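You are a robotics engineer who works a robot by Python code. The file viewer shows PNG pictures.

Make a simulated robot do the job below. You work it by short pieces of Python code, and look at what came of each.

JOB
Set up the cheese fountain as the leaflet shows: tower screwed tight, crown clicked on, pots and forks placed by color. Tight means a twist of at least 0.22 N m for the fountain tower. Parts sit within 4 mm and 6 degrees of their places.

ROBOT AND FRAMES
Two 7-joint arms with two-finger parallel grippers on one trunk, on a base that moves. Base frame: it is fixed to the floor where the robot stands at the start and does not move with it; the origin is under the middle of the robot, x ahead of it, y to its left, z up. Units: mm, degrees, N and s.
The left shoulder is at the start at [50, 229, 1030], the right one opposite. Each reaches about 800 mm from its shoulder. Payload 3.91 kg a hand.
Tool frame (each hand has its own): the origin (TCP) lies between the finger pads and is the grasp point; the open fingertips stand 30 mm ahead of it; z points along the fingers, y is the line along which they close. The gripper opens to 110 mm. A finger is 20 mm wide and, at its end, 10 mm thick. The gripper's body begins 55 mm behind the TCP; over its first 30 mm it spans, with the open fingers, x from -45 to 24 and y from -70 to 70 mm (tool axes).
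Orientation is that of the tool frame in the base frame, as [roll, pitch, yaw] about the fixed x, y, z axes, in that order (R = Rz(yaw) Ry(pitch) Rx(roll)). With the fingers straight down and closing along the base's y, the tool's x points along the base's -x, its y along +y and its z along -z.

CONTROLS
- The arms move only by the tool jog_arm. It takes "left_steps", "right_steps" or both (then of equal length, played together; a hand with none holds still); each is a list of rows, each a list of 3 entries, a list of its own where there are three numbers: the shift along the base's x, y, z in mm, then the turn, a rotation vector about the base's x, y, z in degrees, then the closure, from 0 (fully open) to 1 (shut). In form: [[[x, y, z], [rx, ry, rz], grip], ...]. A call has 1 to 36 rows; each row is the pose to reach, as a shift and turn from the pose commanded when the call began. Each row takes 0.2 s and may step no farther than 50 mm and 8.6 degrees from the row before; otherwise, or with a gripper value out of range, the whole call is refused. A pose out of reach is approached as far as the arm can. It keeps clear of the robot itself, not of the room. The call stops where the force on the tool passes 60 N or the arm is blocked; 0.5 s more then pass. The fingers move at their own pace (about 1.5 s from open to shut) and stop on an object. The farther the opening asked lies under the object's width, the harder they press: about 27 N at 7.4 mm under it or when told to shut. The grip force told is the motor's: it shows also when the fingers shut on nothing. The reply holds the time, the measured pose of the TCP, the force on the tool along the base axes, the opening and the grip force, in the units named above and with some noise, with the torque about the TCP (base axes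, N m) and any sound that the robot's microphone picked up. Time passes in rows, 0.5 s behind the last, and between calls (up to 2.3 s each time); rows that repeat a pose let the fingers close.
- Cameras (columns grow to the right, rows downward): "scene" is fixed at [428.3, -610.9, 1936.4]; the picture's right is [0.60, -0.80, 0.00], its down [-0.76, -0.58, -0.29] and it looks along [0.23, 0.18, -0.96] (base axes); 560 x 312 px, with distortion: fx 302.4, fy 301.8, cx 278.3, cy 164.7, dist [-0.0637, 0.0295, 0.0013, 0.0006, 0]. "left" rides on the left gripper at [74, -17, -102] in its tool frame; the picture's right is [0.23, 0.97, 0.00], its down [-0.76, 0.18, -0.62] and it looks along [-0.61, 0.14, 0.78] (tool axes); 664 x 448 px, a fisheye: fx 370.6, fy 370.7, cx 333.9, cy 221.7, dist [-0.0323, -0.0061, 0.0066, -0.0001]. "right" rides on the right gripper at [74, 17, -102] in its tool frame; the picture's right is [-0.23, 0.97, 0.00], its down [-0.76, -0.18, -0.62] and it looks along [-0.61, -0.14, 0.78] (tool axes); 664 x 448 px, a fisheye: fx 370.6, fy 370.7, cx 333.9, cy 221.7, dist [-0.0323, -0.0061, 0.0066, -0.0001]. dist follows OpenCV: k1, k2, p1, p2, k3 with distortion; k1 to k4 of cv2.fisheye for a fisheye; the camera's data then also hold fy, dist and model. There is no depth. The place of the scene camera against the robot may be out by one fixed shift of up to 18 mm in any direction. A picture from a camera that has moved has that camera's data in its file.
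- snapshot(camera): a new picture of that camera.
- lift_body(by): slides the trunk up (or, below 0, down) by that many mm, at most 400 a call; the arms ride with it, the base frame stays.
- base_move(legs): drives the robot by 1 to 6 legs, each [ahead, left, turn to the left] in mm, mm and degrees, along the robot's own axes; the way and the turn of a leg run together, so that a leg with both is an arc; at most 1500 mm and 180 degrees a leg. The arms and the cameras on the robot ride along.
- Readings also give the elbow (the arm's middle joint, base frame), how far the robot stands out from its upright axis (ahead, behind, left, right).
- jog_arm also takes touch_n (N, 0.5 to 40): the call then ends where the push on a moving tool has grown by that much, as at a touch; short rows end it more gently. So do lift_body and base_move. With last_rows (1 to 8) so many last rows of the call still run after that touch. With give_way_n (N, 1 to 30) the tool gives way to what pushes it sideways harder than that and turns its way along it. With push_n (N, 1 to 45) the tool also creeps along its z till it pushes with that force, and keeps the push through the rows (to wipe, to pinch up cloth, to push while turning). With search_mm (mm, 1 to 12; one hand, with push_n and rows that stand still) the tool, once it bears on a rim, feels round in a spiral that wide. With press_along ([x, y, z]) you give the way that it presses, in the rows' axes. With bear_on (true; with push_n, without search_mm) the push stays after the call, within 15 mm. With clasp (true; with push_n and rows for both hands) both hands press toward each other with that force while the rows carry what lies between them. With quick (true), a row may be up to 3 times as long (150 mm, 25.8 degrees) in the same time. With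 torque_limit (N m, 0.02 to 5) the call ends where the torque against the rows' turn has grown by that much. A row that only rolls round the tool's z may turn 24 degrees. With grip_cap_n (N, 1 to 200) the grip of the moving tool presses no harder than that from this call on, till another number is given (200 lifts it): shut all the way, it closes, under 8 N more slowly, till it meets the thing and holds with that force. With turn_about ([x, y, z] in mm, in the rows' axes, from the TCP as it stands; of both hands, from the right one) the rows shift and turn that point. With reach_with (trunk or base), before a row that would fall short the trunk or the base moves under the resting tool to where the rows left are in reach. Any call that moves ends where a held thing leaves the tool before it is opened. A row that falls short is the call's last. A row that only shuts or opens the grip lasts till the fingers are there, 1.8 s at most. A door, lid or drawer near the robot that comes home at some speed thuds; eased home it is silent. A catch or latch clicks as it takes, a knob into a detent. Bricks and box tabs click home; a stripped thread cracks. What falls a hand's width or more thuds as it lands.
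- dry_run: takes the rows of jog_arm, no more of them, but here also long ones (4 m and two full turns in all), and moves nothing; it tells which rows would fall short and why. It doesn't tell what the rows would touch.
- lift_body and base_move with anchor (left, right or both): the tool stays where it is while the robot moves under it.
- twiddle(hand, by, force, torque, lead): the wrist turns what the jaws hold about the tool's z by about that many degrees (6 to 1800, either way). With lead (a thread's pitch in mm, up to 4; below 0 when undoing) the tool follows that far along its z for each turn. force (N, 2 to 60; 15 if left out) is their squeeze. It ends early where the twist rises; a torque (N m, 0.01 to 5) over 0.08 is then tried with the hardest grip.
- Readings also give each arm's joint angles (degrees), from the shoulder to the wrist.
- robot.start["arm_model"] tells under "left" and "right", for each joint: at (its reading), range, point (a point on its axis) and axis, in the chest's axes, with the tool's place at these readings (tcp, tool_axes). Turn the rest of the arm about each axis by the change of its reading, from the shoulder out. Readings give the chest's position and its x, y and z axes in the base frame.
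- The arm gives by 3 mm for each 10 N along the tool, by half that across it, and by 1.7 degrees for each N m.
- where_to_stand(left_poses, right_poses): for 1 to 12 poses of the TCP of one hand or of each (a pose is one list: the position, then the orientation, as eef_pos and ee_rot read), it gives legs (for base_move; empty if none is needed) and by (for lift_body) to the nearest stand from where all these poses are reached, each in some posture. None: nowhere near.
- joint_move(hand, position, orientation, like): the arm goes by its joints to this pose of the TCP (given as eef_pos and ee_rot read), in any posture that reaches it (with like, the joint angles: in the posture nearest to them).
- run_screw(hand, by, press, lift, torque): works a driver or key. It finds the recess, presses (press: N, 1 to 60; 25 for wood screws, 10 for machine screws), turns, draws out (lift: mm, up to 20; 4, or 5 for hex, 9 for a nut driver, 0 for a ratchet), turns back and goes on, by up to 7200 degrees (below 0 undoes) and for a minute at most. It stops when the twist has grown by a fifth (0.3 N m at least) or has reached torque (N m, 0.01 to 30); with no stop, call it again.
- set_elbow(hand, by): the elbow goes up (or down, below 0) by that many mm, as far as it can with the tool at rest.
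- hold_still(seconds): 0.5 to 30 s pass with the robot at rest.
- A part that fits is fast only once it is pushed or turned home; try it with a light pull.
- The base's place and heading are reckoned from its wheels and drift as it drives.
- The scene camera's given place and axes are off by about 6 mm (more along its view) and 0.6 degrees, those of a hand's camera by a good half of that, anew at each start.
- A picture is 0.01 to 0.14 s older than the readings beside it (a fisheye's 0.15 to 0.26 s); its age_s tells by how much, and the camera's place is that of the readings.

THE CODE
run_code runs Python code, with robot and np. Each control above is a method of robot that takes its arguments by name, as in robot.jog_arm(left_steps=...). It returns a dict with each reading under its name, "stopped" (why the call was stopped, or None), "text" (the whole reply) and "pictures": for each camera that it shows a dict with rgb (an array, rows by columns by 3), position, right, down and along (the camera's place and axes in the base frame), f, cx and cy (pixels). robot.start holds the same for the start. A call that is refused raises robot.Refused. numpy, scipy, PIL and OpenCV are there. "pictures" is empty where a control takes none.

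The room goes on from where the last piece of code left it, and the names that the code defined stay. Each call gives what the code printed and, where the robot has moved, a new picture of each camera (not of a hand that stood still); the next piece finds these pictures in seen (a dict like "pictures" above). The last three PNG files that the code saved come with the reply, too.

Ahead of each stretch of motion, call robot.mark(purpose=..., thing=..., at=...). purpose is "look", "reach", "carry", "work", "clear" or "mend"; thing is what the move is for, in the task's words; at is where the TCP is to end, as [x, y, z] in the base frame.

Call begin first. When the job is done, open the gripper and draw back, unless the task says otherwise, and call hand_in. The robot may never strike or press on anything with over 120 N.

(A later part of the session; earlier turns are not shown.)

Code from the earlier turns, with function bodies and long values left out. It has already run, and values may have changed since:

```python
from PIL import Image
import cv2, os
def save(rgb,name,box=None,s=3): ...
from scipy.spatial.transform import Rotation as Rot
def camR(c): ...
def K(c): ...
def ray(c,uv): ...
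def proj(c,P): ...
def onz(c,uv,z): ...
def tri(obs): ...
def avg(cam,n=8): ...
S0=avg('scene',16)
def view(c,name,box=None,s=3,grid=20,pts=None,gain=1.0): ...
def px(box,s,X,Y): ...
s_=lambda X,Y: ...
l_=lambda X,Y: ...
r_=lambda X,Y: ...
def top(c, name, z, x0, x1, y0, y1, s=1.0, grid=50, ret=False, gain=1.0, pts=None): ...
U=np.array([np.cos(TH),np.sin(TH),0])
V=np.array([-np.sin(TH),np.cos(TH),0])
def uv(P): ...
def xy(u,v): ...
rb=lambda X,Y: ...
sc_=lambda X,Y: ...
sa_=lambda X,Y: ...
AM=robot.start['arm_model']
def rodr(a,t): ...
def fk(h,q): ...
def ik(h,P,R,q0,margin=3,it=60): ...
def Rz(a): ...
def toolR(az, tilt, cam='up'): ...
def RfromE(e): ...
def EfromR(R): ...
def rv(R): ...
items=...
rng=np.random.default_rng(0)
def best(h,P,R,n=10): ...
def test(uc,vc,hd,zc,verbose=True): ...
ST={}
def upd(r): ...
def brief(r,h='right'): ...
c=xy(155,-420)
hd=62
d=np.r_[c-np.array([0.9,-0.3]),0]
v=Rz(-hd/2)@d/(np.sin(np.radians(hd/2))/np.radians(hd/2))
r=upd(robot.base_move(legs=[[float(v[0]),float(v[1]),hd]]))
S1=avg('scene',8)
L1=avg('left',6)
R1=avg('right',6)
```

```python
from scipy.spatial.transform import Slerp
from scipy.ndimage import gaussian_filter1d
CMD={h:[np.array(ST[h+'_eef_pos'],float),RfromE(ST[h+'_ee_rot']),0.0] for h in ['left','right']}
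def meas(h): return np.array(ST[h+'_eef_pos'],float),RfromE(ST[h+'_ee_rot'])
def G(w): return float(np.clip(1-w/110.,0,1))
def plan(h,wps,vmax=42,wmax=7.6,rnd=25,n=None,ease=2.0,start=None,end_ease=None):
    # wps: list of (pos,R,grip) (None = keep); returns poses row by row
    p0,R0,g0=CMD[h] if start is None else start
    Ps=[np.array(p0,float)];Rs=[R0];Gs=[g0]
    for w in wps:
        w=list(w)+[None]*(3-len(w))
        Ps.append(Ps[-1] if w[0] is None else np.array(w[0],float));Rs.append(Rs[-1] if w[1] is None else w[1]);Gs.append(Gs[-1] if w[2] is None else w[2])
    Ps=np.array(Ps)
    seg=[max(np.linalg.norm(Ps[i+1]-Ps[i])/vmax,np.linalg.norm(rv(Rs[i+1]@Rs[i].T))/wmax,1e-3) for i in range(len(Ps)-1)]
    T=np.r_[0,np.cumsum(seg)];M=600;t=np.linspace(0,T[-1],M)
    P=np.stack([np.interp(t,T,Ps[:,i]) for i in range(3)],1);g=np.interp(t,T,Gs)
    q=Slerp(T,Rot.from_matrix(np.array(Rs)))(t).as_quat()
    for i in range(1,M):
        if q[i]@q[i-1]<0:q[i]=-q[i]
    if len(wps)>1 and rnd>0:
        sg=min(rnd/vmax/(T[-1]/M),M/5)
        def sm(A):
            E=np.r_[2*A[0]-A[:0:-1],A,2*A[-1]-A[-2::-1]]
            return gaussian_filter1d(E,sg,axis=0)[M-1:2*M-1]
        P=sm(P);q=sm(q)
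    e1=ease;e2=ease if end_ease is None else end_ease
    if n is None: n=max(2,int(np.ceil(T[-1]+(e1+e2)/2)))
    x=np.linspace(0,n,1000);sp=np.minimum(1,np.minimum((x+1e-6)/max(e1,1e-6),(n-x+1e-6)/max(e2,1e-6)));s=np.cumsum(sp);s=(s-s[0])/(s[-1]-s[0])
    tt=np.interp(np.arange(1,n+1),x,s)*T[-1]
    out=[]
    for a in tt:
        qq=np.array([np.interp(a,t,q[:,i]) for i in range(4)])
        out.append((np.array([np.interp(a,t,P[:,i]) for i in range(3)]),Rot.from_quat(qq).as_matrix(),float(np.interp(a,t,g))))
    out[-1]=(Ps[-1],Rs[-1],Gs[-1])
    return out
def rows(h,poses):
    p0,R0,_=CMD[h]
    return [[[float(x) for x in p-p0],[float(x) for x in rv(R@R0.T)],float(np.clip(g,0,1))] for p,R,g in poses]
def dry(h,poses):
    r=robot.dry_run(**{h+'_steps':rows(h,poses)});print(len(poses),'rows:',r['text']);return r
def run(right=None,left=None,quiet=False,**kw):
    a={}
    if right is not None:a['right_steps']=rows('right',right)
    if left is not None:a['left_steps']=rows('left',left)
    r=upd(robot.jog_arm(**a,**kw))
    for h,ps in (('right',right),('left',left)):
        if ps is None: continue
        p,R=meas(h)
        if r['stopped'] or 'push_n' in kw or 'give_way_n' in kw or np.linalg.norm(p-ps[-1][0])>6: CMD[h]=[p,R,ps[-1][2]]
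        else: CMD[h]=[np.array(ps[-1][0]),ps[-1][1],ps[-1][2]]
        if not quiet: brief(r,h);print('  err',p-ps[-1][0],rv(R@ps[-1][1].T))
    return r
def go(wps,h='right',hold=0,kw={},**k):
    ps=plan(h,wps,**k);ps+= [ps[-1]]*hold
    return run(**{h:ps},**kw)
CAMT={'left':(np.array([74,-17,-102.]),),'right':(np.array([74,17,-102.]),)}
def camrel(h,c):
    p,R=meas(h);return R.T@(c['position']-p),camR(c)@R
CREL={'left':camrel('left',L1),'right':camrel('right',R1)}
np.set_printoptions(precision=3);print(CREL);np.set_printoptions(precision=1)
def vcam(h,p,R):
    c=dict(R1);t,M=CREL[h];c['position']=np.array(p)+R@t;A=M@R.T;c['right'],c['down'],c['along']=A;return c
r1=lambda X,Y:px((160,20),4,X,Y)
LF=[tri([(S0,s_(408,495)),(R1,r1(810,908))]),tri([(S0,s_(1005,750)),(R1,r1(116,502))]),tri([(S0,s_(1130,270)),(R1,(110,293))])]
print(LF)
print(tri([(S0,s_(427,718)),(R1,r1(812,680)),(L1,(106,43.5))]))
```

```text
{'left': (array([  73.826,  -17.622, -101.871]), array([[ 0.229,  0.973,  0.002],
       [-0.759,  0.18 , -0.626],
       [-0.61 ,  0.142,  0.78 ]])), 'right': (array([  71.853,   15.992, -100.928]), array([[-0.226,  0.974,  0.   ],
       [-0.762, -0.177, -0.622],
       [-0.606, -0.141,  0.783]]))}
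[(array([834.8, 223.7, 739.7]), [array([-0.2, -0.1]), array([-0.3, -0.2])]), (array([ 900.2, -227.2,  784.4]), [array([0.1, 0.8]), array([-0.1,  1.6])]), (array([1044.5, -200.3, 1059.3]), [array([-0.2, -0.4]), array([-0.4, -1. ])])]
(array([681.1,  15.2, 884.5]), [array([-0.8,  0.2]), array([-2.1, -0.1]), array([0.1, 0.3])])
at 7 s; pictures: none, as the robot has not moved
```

```python
def aim(h,campos,target,pix,roll):
    # tool pose such that pixel pix of hand camera at campos looks at target; roll: angle of picture-up from world up
    t,M=CREL[h];c=dict(R1);c['right'],c['down'],c['along']=M
    d=ray(c,pix);upv=-M[1];upv=upv-d*(upv@d);upv/=np.linalg.norm(upv)
    A=np.c_[d,upv,np.cross(d,upv)]
    D=np.array(target,float)-campos;D/=np.linalg.norm(D);Up=np.array([0,0,1.])-D*D[2];Up/=np.linalg.norm(Up);Up=rodr(D,np.radians(roll))@Up
    R=np.c_[D,Up,np.cross(D,Up)]@A.T
    return np.array(campos)-R@t,R
def leafpt(a,b): # a along width from left (mm), b up
    return np.array([818,185,795.])-V*a+b*(U*np.sin(np.radians(20))+np.array([0,0,np.cos(np.radians(20))]))
pR,RR=aim('right',np.array([655,-65,1090.]),leafpt(210,175),(334,125),0)
print(pR,EfromR(RR),RR[:,2])
c=vcam('right',pR,RR)
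for b in [275,185,95,5]: print([proj(c,leafpt(a,b)).round() for a in [0,105,210,315,420]])
for mid in [toolR(-30,35),toolR(100,35)]:
    ps=plan('right',[((pR+CMD['right'][0])/2+[0,0,20],Rz(0)@mid),(pR,RR)]);
    if len(ps)<=36: dry('right',ps)
    else: print(len(ps))
ps=plan('right',[(pR,RR)]);dry('right',ps)
for roll in [90,-90,180]:
    pL,RL=aim('left',np.array([383,160,1160.]),[680,15,1010],(334,85),roll);print(roll,pL,RL[:,2],pL-190*RL[:,2])
    dry('left',plan('left',[(pL,RL)]))
```

```text
[ 750.6  -45.6 1012. ] [101.1 -76.7  91.1] [ 1.   0.2 -0. ]
[array([105.,  33.]), array([207.,  12.]), array([335.,   4.]), array([464.,  13.]), array([568.,  35.])]
[array([108., 126.]), array([208., 116.]), array([334., 113.]), array([462., 118.]), array([564., 130.])]
[array([120., 217.]), array([216., 218.]), array([333., 219.]), array([452., 221.]), array([550., 222.])]
[array([138., 295.]), array([227., 303.]), array([333., 307.]), array([440., 306.]), array([530., 301.])]
24 rows: right hand would fall short: row 9, 10, 11, 12, 13, 14, 15, 16, 17, 18, 19, 20, 21, 22, 23, 24 (row 9: joint 6, 7 at its end (1 is at the shoulder); short by 5.0 mm and 2.0 degrees; another posture of the arm reaches the last pose; with reach_with the robot looks for a place from which the rows are in reach)
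34 rows: right hand would fall short: row 28, 29, 30, 31, 32, 33, 34 (row 28: joint 7 at its end (1 is at the shoulder); short by 6.0 mm and 126.0 degrees; another posture of the arm reaches the last pose; with reach_with the robot looks for a place from which the rows are in reach)
23 rows: right hand would fall short: row 12, 13, 14, 15, 16, 17, 18, 19, 20, 21, 22, 23 (row 12: joint 6, 7 at its end (1 is at the shoulder); short by 20.0 mm and 8.0 degrees; another posture of the arm reaches the last pose; with reach_with the robot looks for a place from which the rows are in reach)
90 [ 499.3  149.6 1110. ] [ 0.6 -0.7 -0.4] [ 376.3  273.3 1185.2]
12 rows: left hand would fall short: row 12 (row 12: joint 7 at its end (1 is at the shoulder); short by 7.0 mm and 2.0 degrees; another posture of the arm reaches the last pose; with reach_with the robot looks for a place from which the rows are in reach)
-90 [ 463.1   74.5 1110.8] [ 0.9 -0.1 -0.4] [ 289.6   95.5 1185.3]
26 rows: left hand would fall short: row 12, 13, 14, 15, 16, 17, 18, 19, 20, 21, 22, 23, 24, 25, 26 (row 12: joint 7 at its end (1 is at the shoulder); short by 12.0 mm and 8.0 degrees; another posture of the arm reaches the last pose; with reach_with the robot looks for a place from which the rows are in reach)
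180 [ 496.9  104.9 1148.4] [ 0.7 -0.3 -0.7] [ 369.7  166.5 1275.4]
17 rows: left hand would fall short: row 9, 10, 11, 12, 13, 14, 15, 16, 17 (row 9: joint 7 at its end (1 is at the shoulder); short by 5.0 mm and 2.0 degrees; another posture of the arm reaches the last pose; with reach_with the robot looks for a place from which the rows are in reach)
at 7 s; pictures: scene
```

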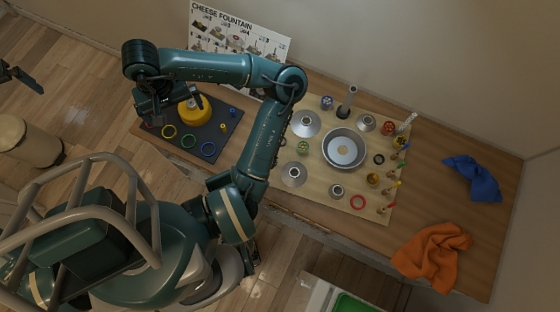

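```python
pR,RR=aim('right',np.array([655,-70,1090.]),leafpt(210,135),(334,140),180)
print(pR,EfromR(RR),RR[:,2])
c=vcam('right',pR,RR)
for b in [275,185,95,5]: print([proj(c,leafpt(a,b)).round() for a in [0,105,210,315,420]])
psR=plan('right',[(pR,RR)]);dry('right',psR)
for roll in [70,55]:
    pL,RL=aim('left',np.array([383,160,1160.]),[680,15,1010],(334,85),roll);print(roll,pL,RL[:,2],pL-190*RL[:,2])
    dry('left',plan('left',[(pL,RL)]))
    c=vcam('left',pL,RL);print([proj(c,[680,15,z]).round() for z in [800,880,950,1075,1130,1250]],[proj(c,p).round() for p in [[534,128,815],[583,-140,815],[761,-127,850],[709,172,850]]])
```

```text
[ 766.7  -43.4 1040.8] [-172.3   29.8 -151.8] [ 0.5  0.1 -0.9]
[array([551., 301.]), array([454., 309.]), array([332., 311.]), array([207., 307.]), array([106., 298.])]
[array([554., 207.]), array([457., 203.]), array([333., 201.]), array([207., 200.]), array([104., 200.])]
[array([548., 116.]), array([453., 102.]), array([335.,  95.]), array([213.,  97.]), array([114., 106.])]
[array([535.,  37.]), array([445.,  18.]), array([336.,   9.]), array([225.,  12.]), array([130.,  26.])]
11 rows: every row is in reach
70 [ 492.9  149.8 1097. ] [ 0.7 -0.7 -0.3] [ 361.1  274.1 1154.4]
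12 rows: every row is in reach
[array([474., 142.]), array([431., 123.]), array([383., 103.]), array([272.,  65.]), array([214.,  49.]), array([87., 23.])] [array([566., 234.]), array([524.,  17.]), array([412.,  51.]), array([418., 260.])]
55 [ 487.   146.9 1088.3] [ 0.7 -0.6 -0.2] [ 347.4  267.5 1133.6]
13 rows: every row is in reach
[array([455., 175.]), array([418., 146.]), array([377., 115.]), array([280.,  50.]), array([229.,  19.]), array([115., -38.])] [array([523., 286.]), array([537.,  68.]), array([419.,  72.]), array([372., 274.])]
at 7 s; pictures: scene
```

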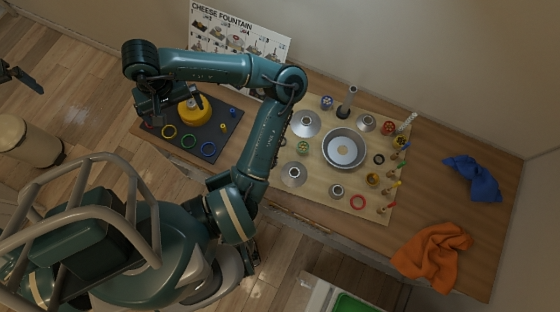

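```python
pR,RR=aim('right',np.array([650,-70,1095.]),leafpt(215,185),(334,135),180)
pL,RL=aim('left',np.array([383,160,1160.]),[680,15,1010],(334,85),70)
print(pR,RR[:,2])
psR=plan('right',[(pR,RR)],n=14);psL=plan('left',[(pL,RL)],n=14);dry('right',psR)
robot.mark(purpose='look',thing='leaflet',at=[float(x) for x in pR])
r=run(right=psR,left=psL)
R2=avg('right',8);L2=avg('left',8)
def rectleaf(c,name,a0=-10,a1=430,b0=-10,b1=320,s=3.5):
    A,B=np.meshgrid(a0+np.arange(int((a1-a0)*s))/s,b1-np.arange(int((b1-b0)*s))/s)
    P=leafpt(A.reshape(-1,1),B.reshape(-1,1))
    m=proj(c,P).reshape(A.shape+(2,)).astype(np.float32)
    Image.fromarray(cv2.remap(c['rgb'],m[...,0],m[...,1],cv2.INTER_LANCZOS4)).save(name)
rectleaf(R2,'a.png')
```

```text
[ 768.8  -44.8 1065.9] [ 0.6  0.1 -0.8]
14 rows: every row is in reach
t 10.5 stop None pos [ 769.   -45.2 1064.9] rot [-169.1   39.1 -151.5] F [ 0.2  0.5 -0.8] T [0.01, 0.02, 0.03] w 110.1 g 0.0
  q [ 111.   43. -116.   99. -116.   87.  -86.] elbow [ 745. -347. 1278.] chest [ 237. -389. 1198.]
  > left joints allow a turn about the tool's z of: [10.0, -350.0]
  > right joints allow a turn about the tool's z of: [290.0, -90.0]
  err [ 0.2 -0.4 -1. ] [-0.   0.1 -0.1]
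t 10.5 stop None pos [ 493.6  148.  1096.2] rot [-107.8  -12.3 -129.3] F [ 0.3 -0.2  0. ] T [0.0, 0.01, -0.03] w 110.1 g 0.1
  q [  82.   14.  -76.   34.  -32.   86. -166.] elbow [ 148.   54. 1160.] chest [ 237. -389. 1198.]
  > left joints allow a turn about the tool's z of: [10.0, -350.0]
  > right joints allow a turn about the tool's z of: [290.0, -90.0]
  err [ 0.7 -1.8 -0.8] [-0.1 -0.2  0.1]
at 11 s; pictures: scene, right, left, a.png
```

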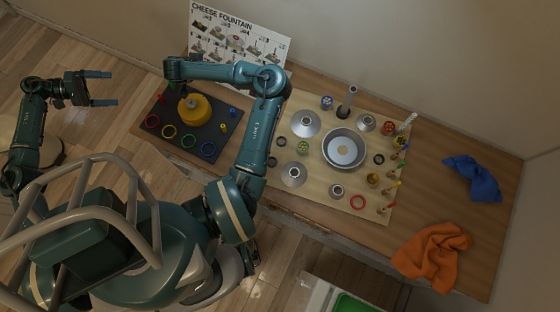

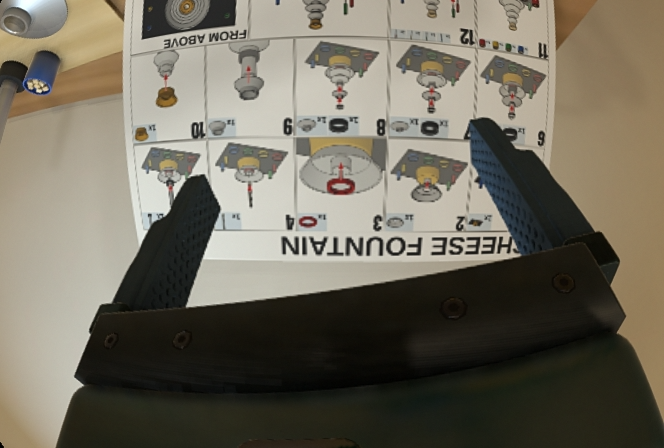

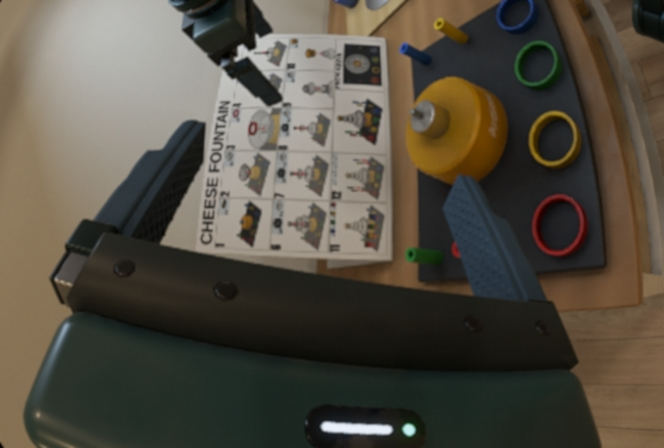

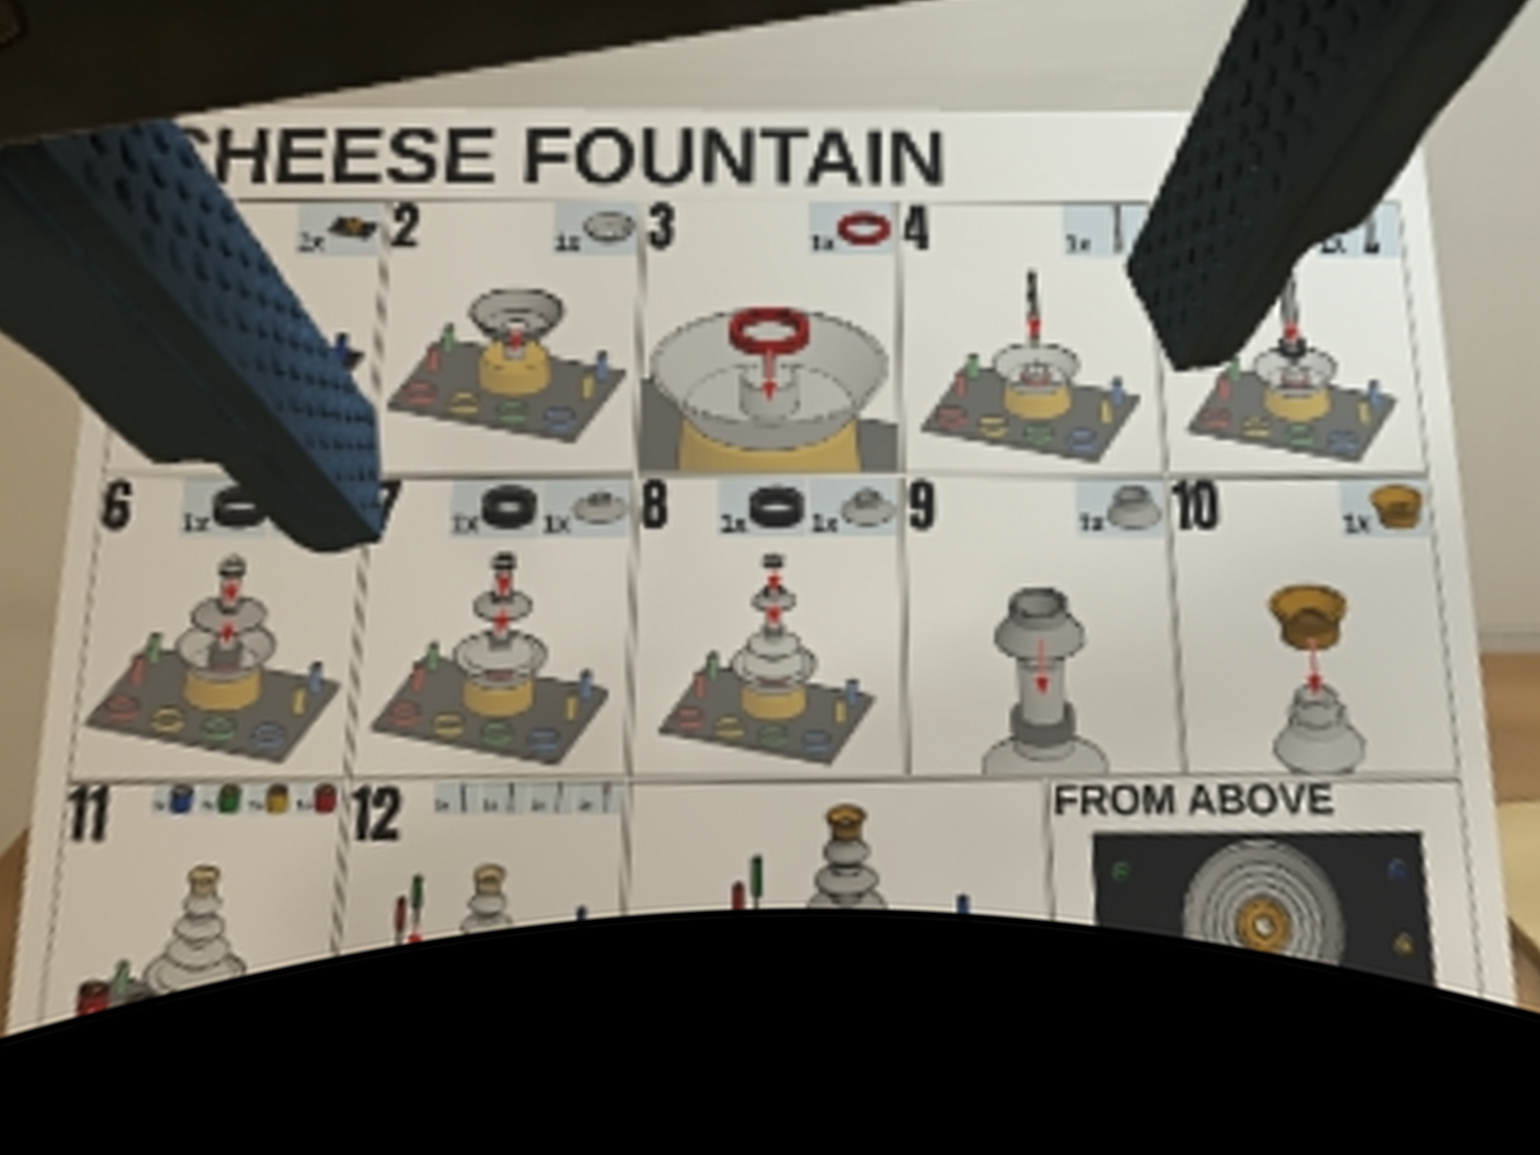

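```python
R2=avg('right',16)
rectleaf(R2,'a.png',10,260,80,190,6.5)
rectleaf(R2,'b.png',160,420,90,275,6)
rectleaf(L2,'c.png',-10,430,-10,200,3.5)
```

```text
at 11 s; pictures: a.png, b.png, c.png
```

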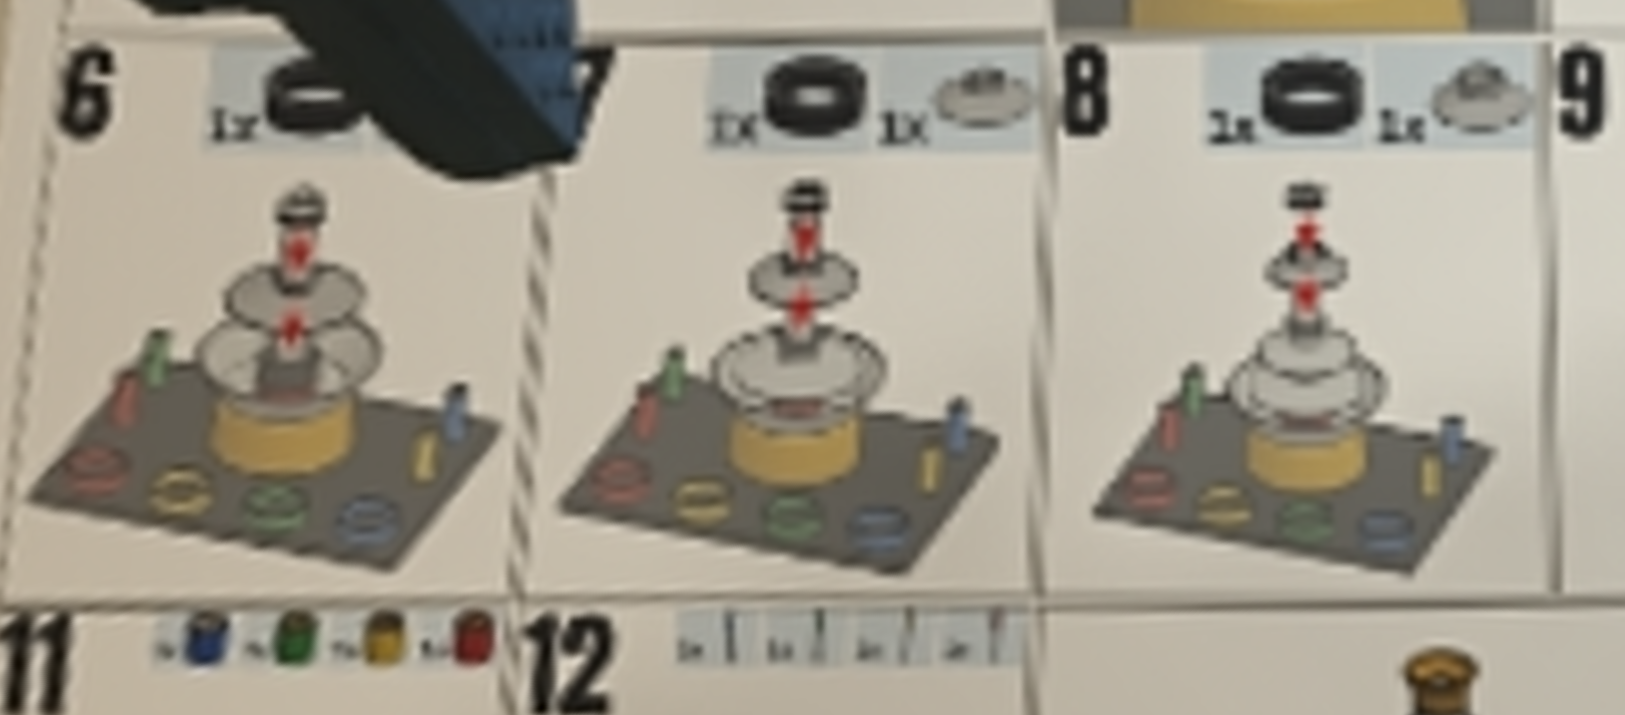

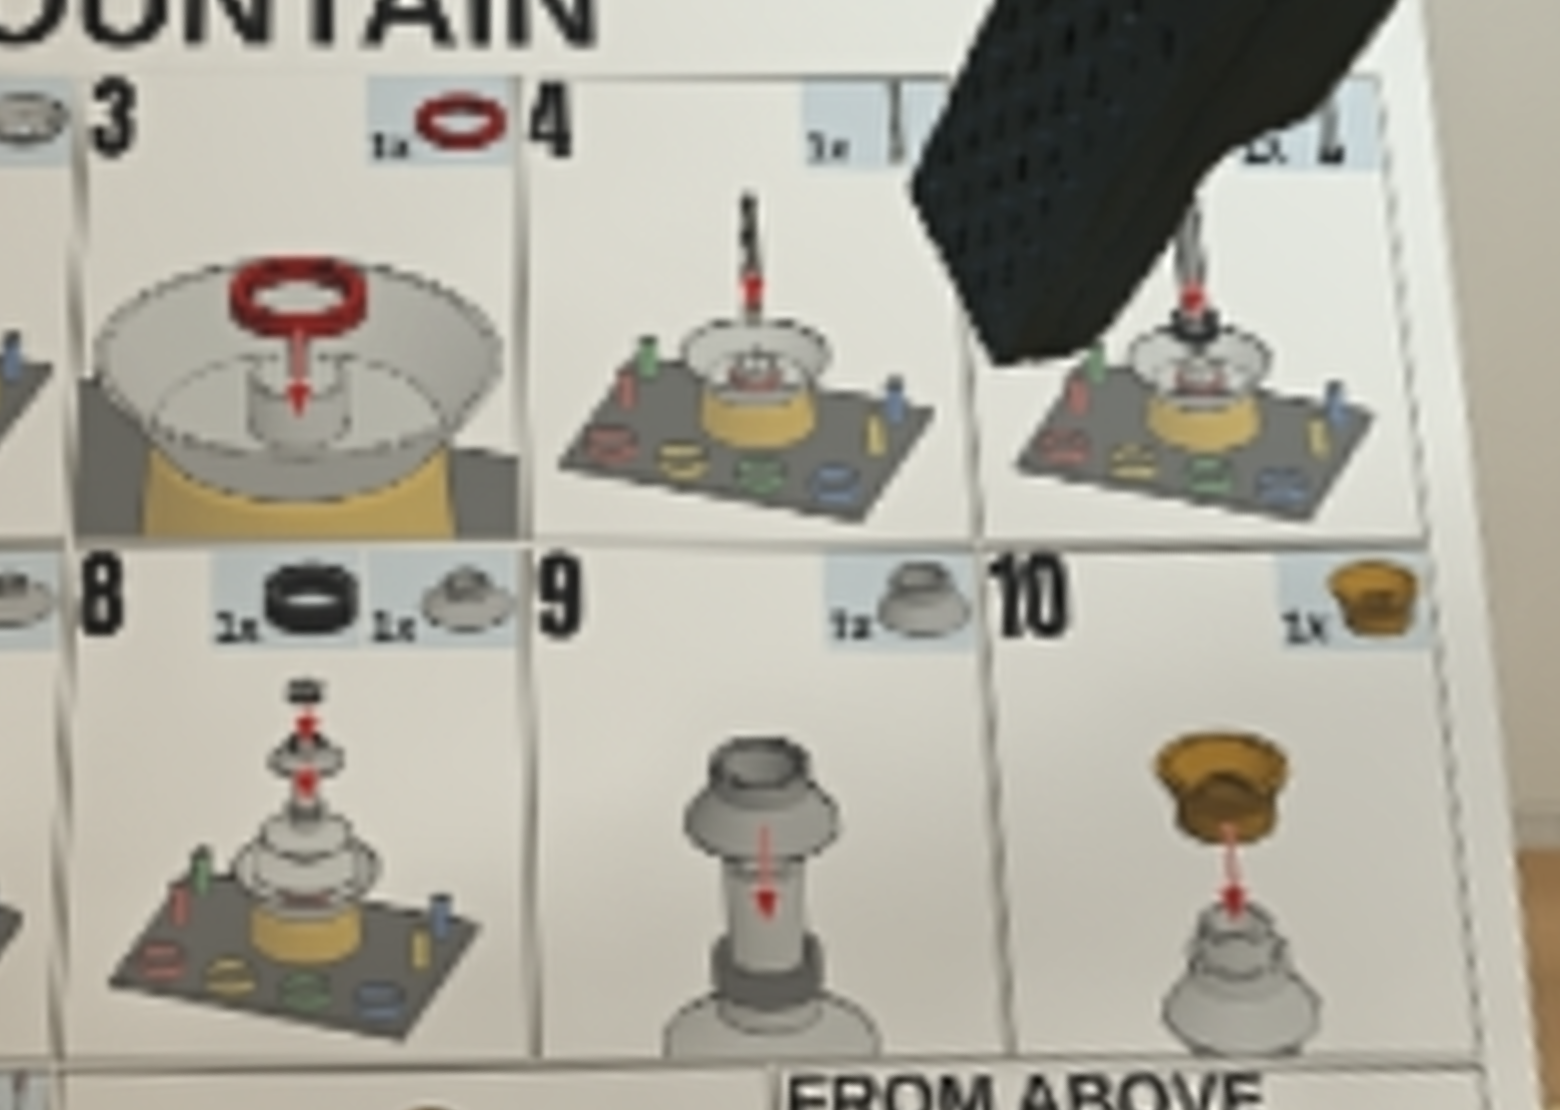

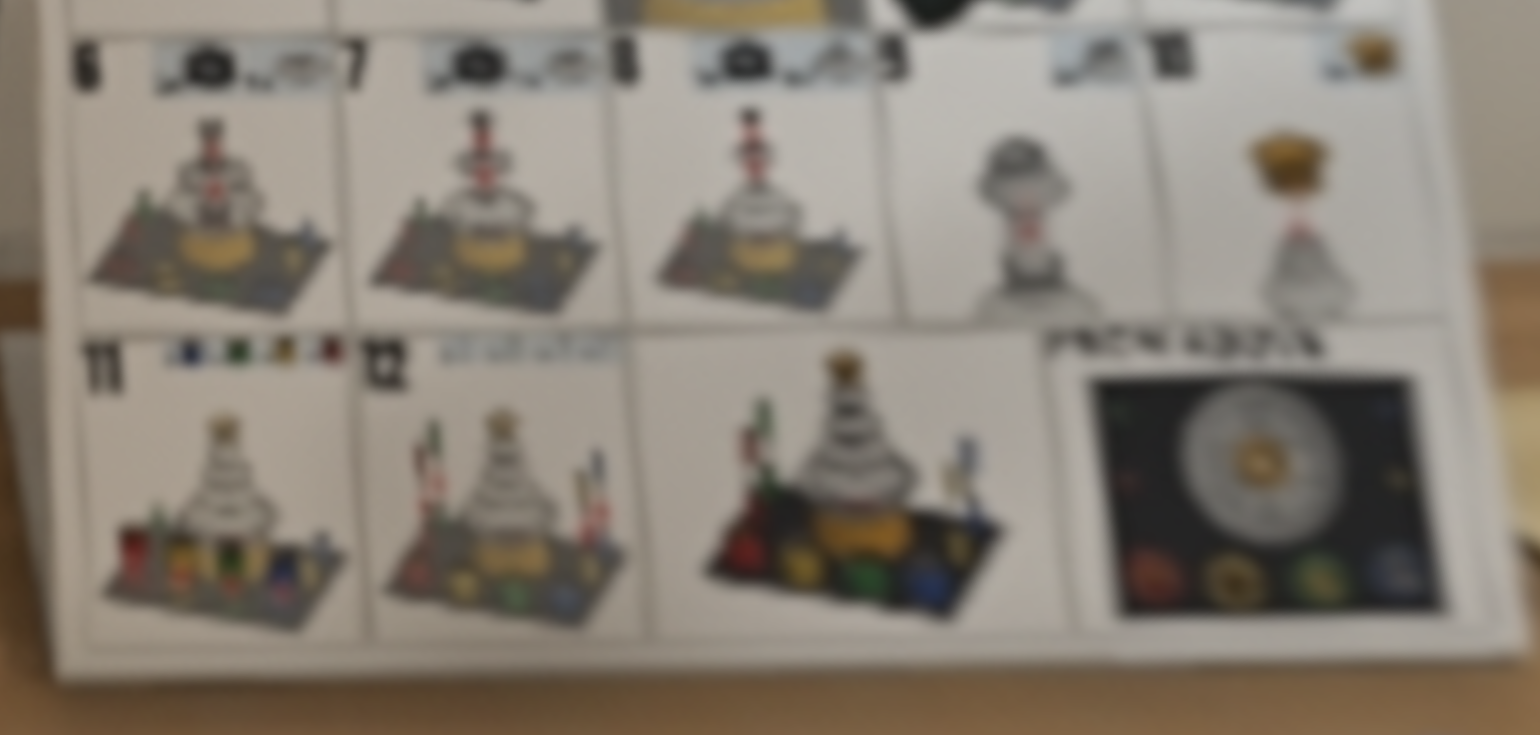

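```python
rs=[robot.snapshot(camera='right') for i in range(6)]
print(rs[0].keys())
for x in rs: print(x.get('right_eef_pos'),x.get('right_ee_rot'),x['pictures']['right']['position'],x['time'] if 'time' in x else None)
L2=avg('left',16)
view(L2,'a.png',(380,0,640,290),5)
view(L1,'b.png',(50,0,290,140),6)
view(S0,'c.png',(255,75,425,230),8)
```

```text
dict_keys(['stopped', 'text', 'taken', 'pictures'])
None None [ 649.6  -69.5 1093.7] None
None None [ 649.6  -69.5 1093.7] None
None None [ 649.6  -69.5 1093.7] None
None None [ 649.6  -69.5 1093.7] None
None None [ 649.6  -69.5 1093.7] None
None None [ 649.6  -69.5 1093.7] None
at 11 s; pictures: a.png, b.png, c.png
```

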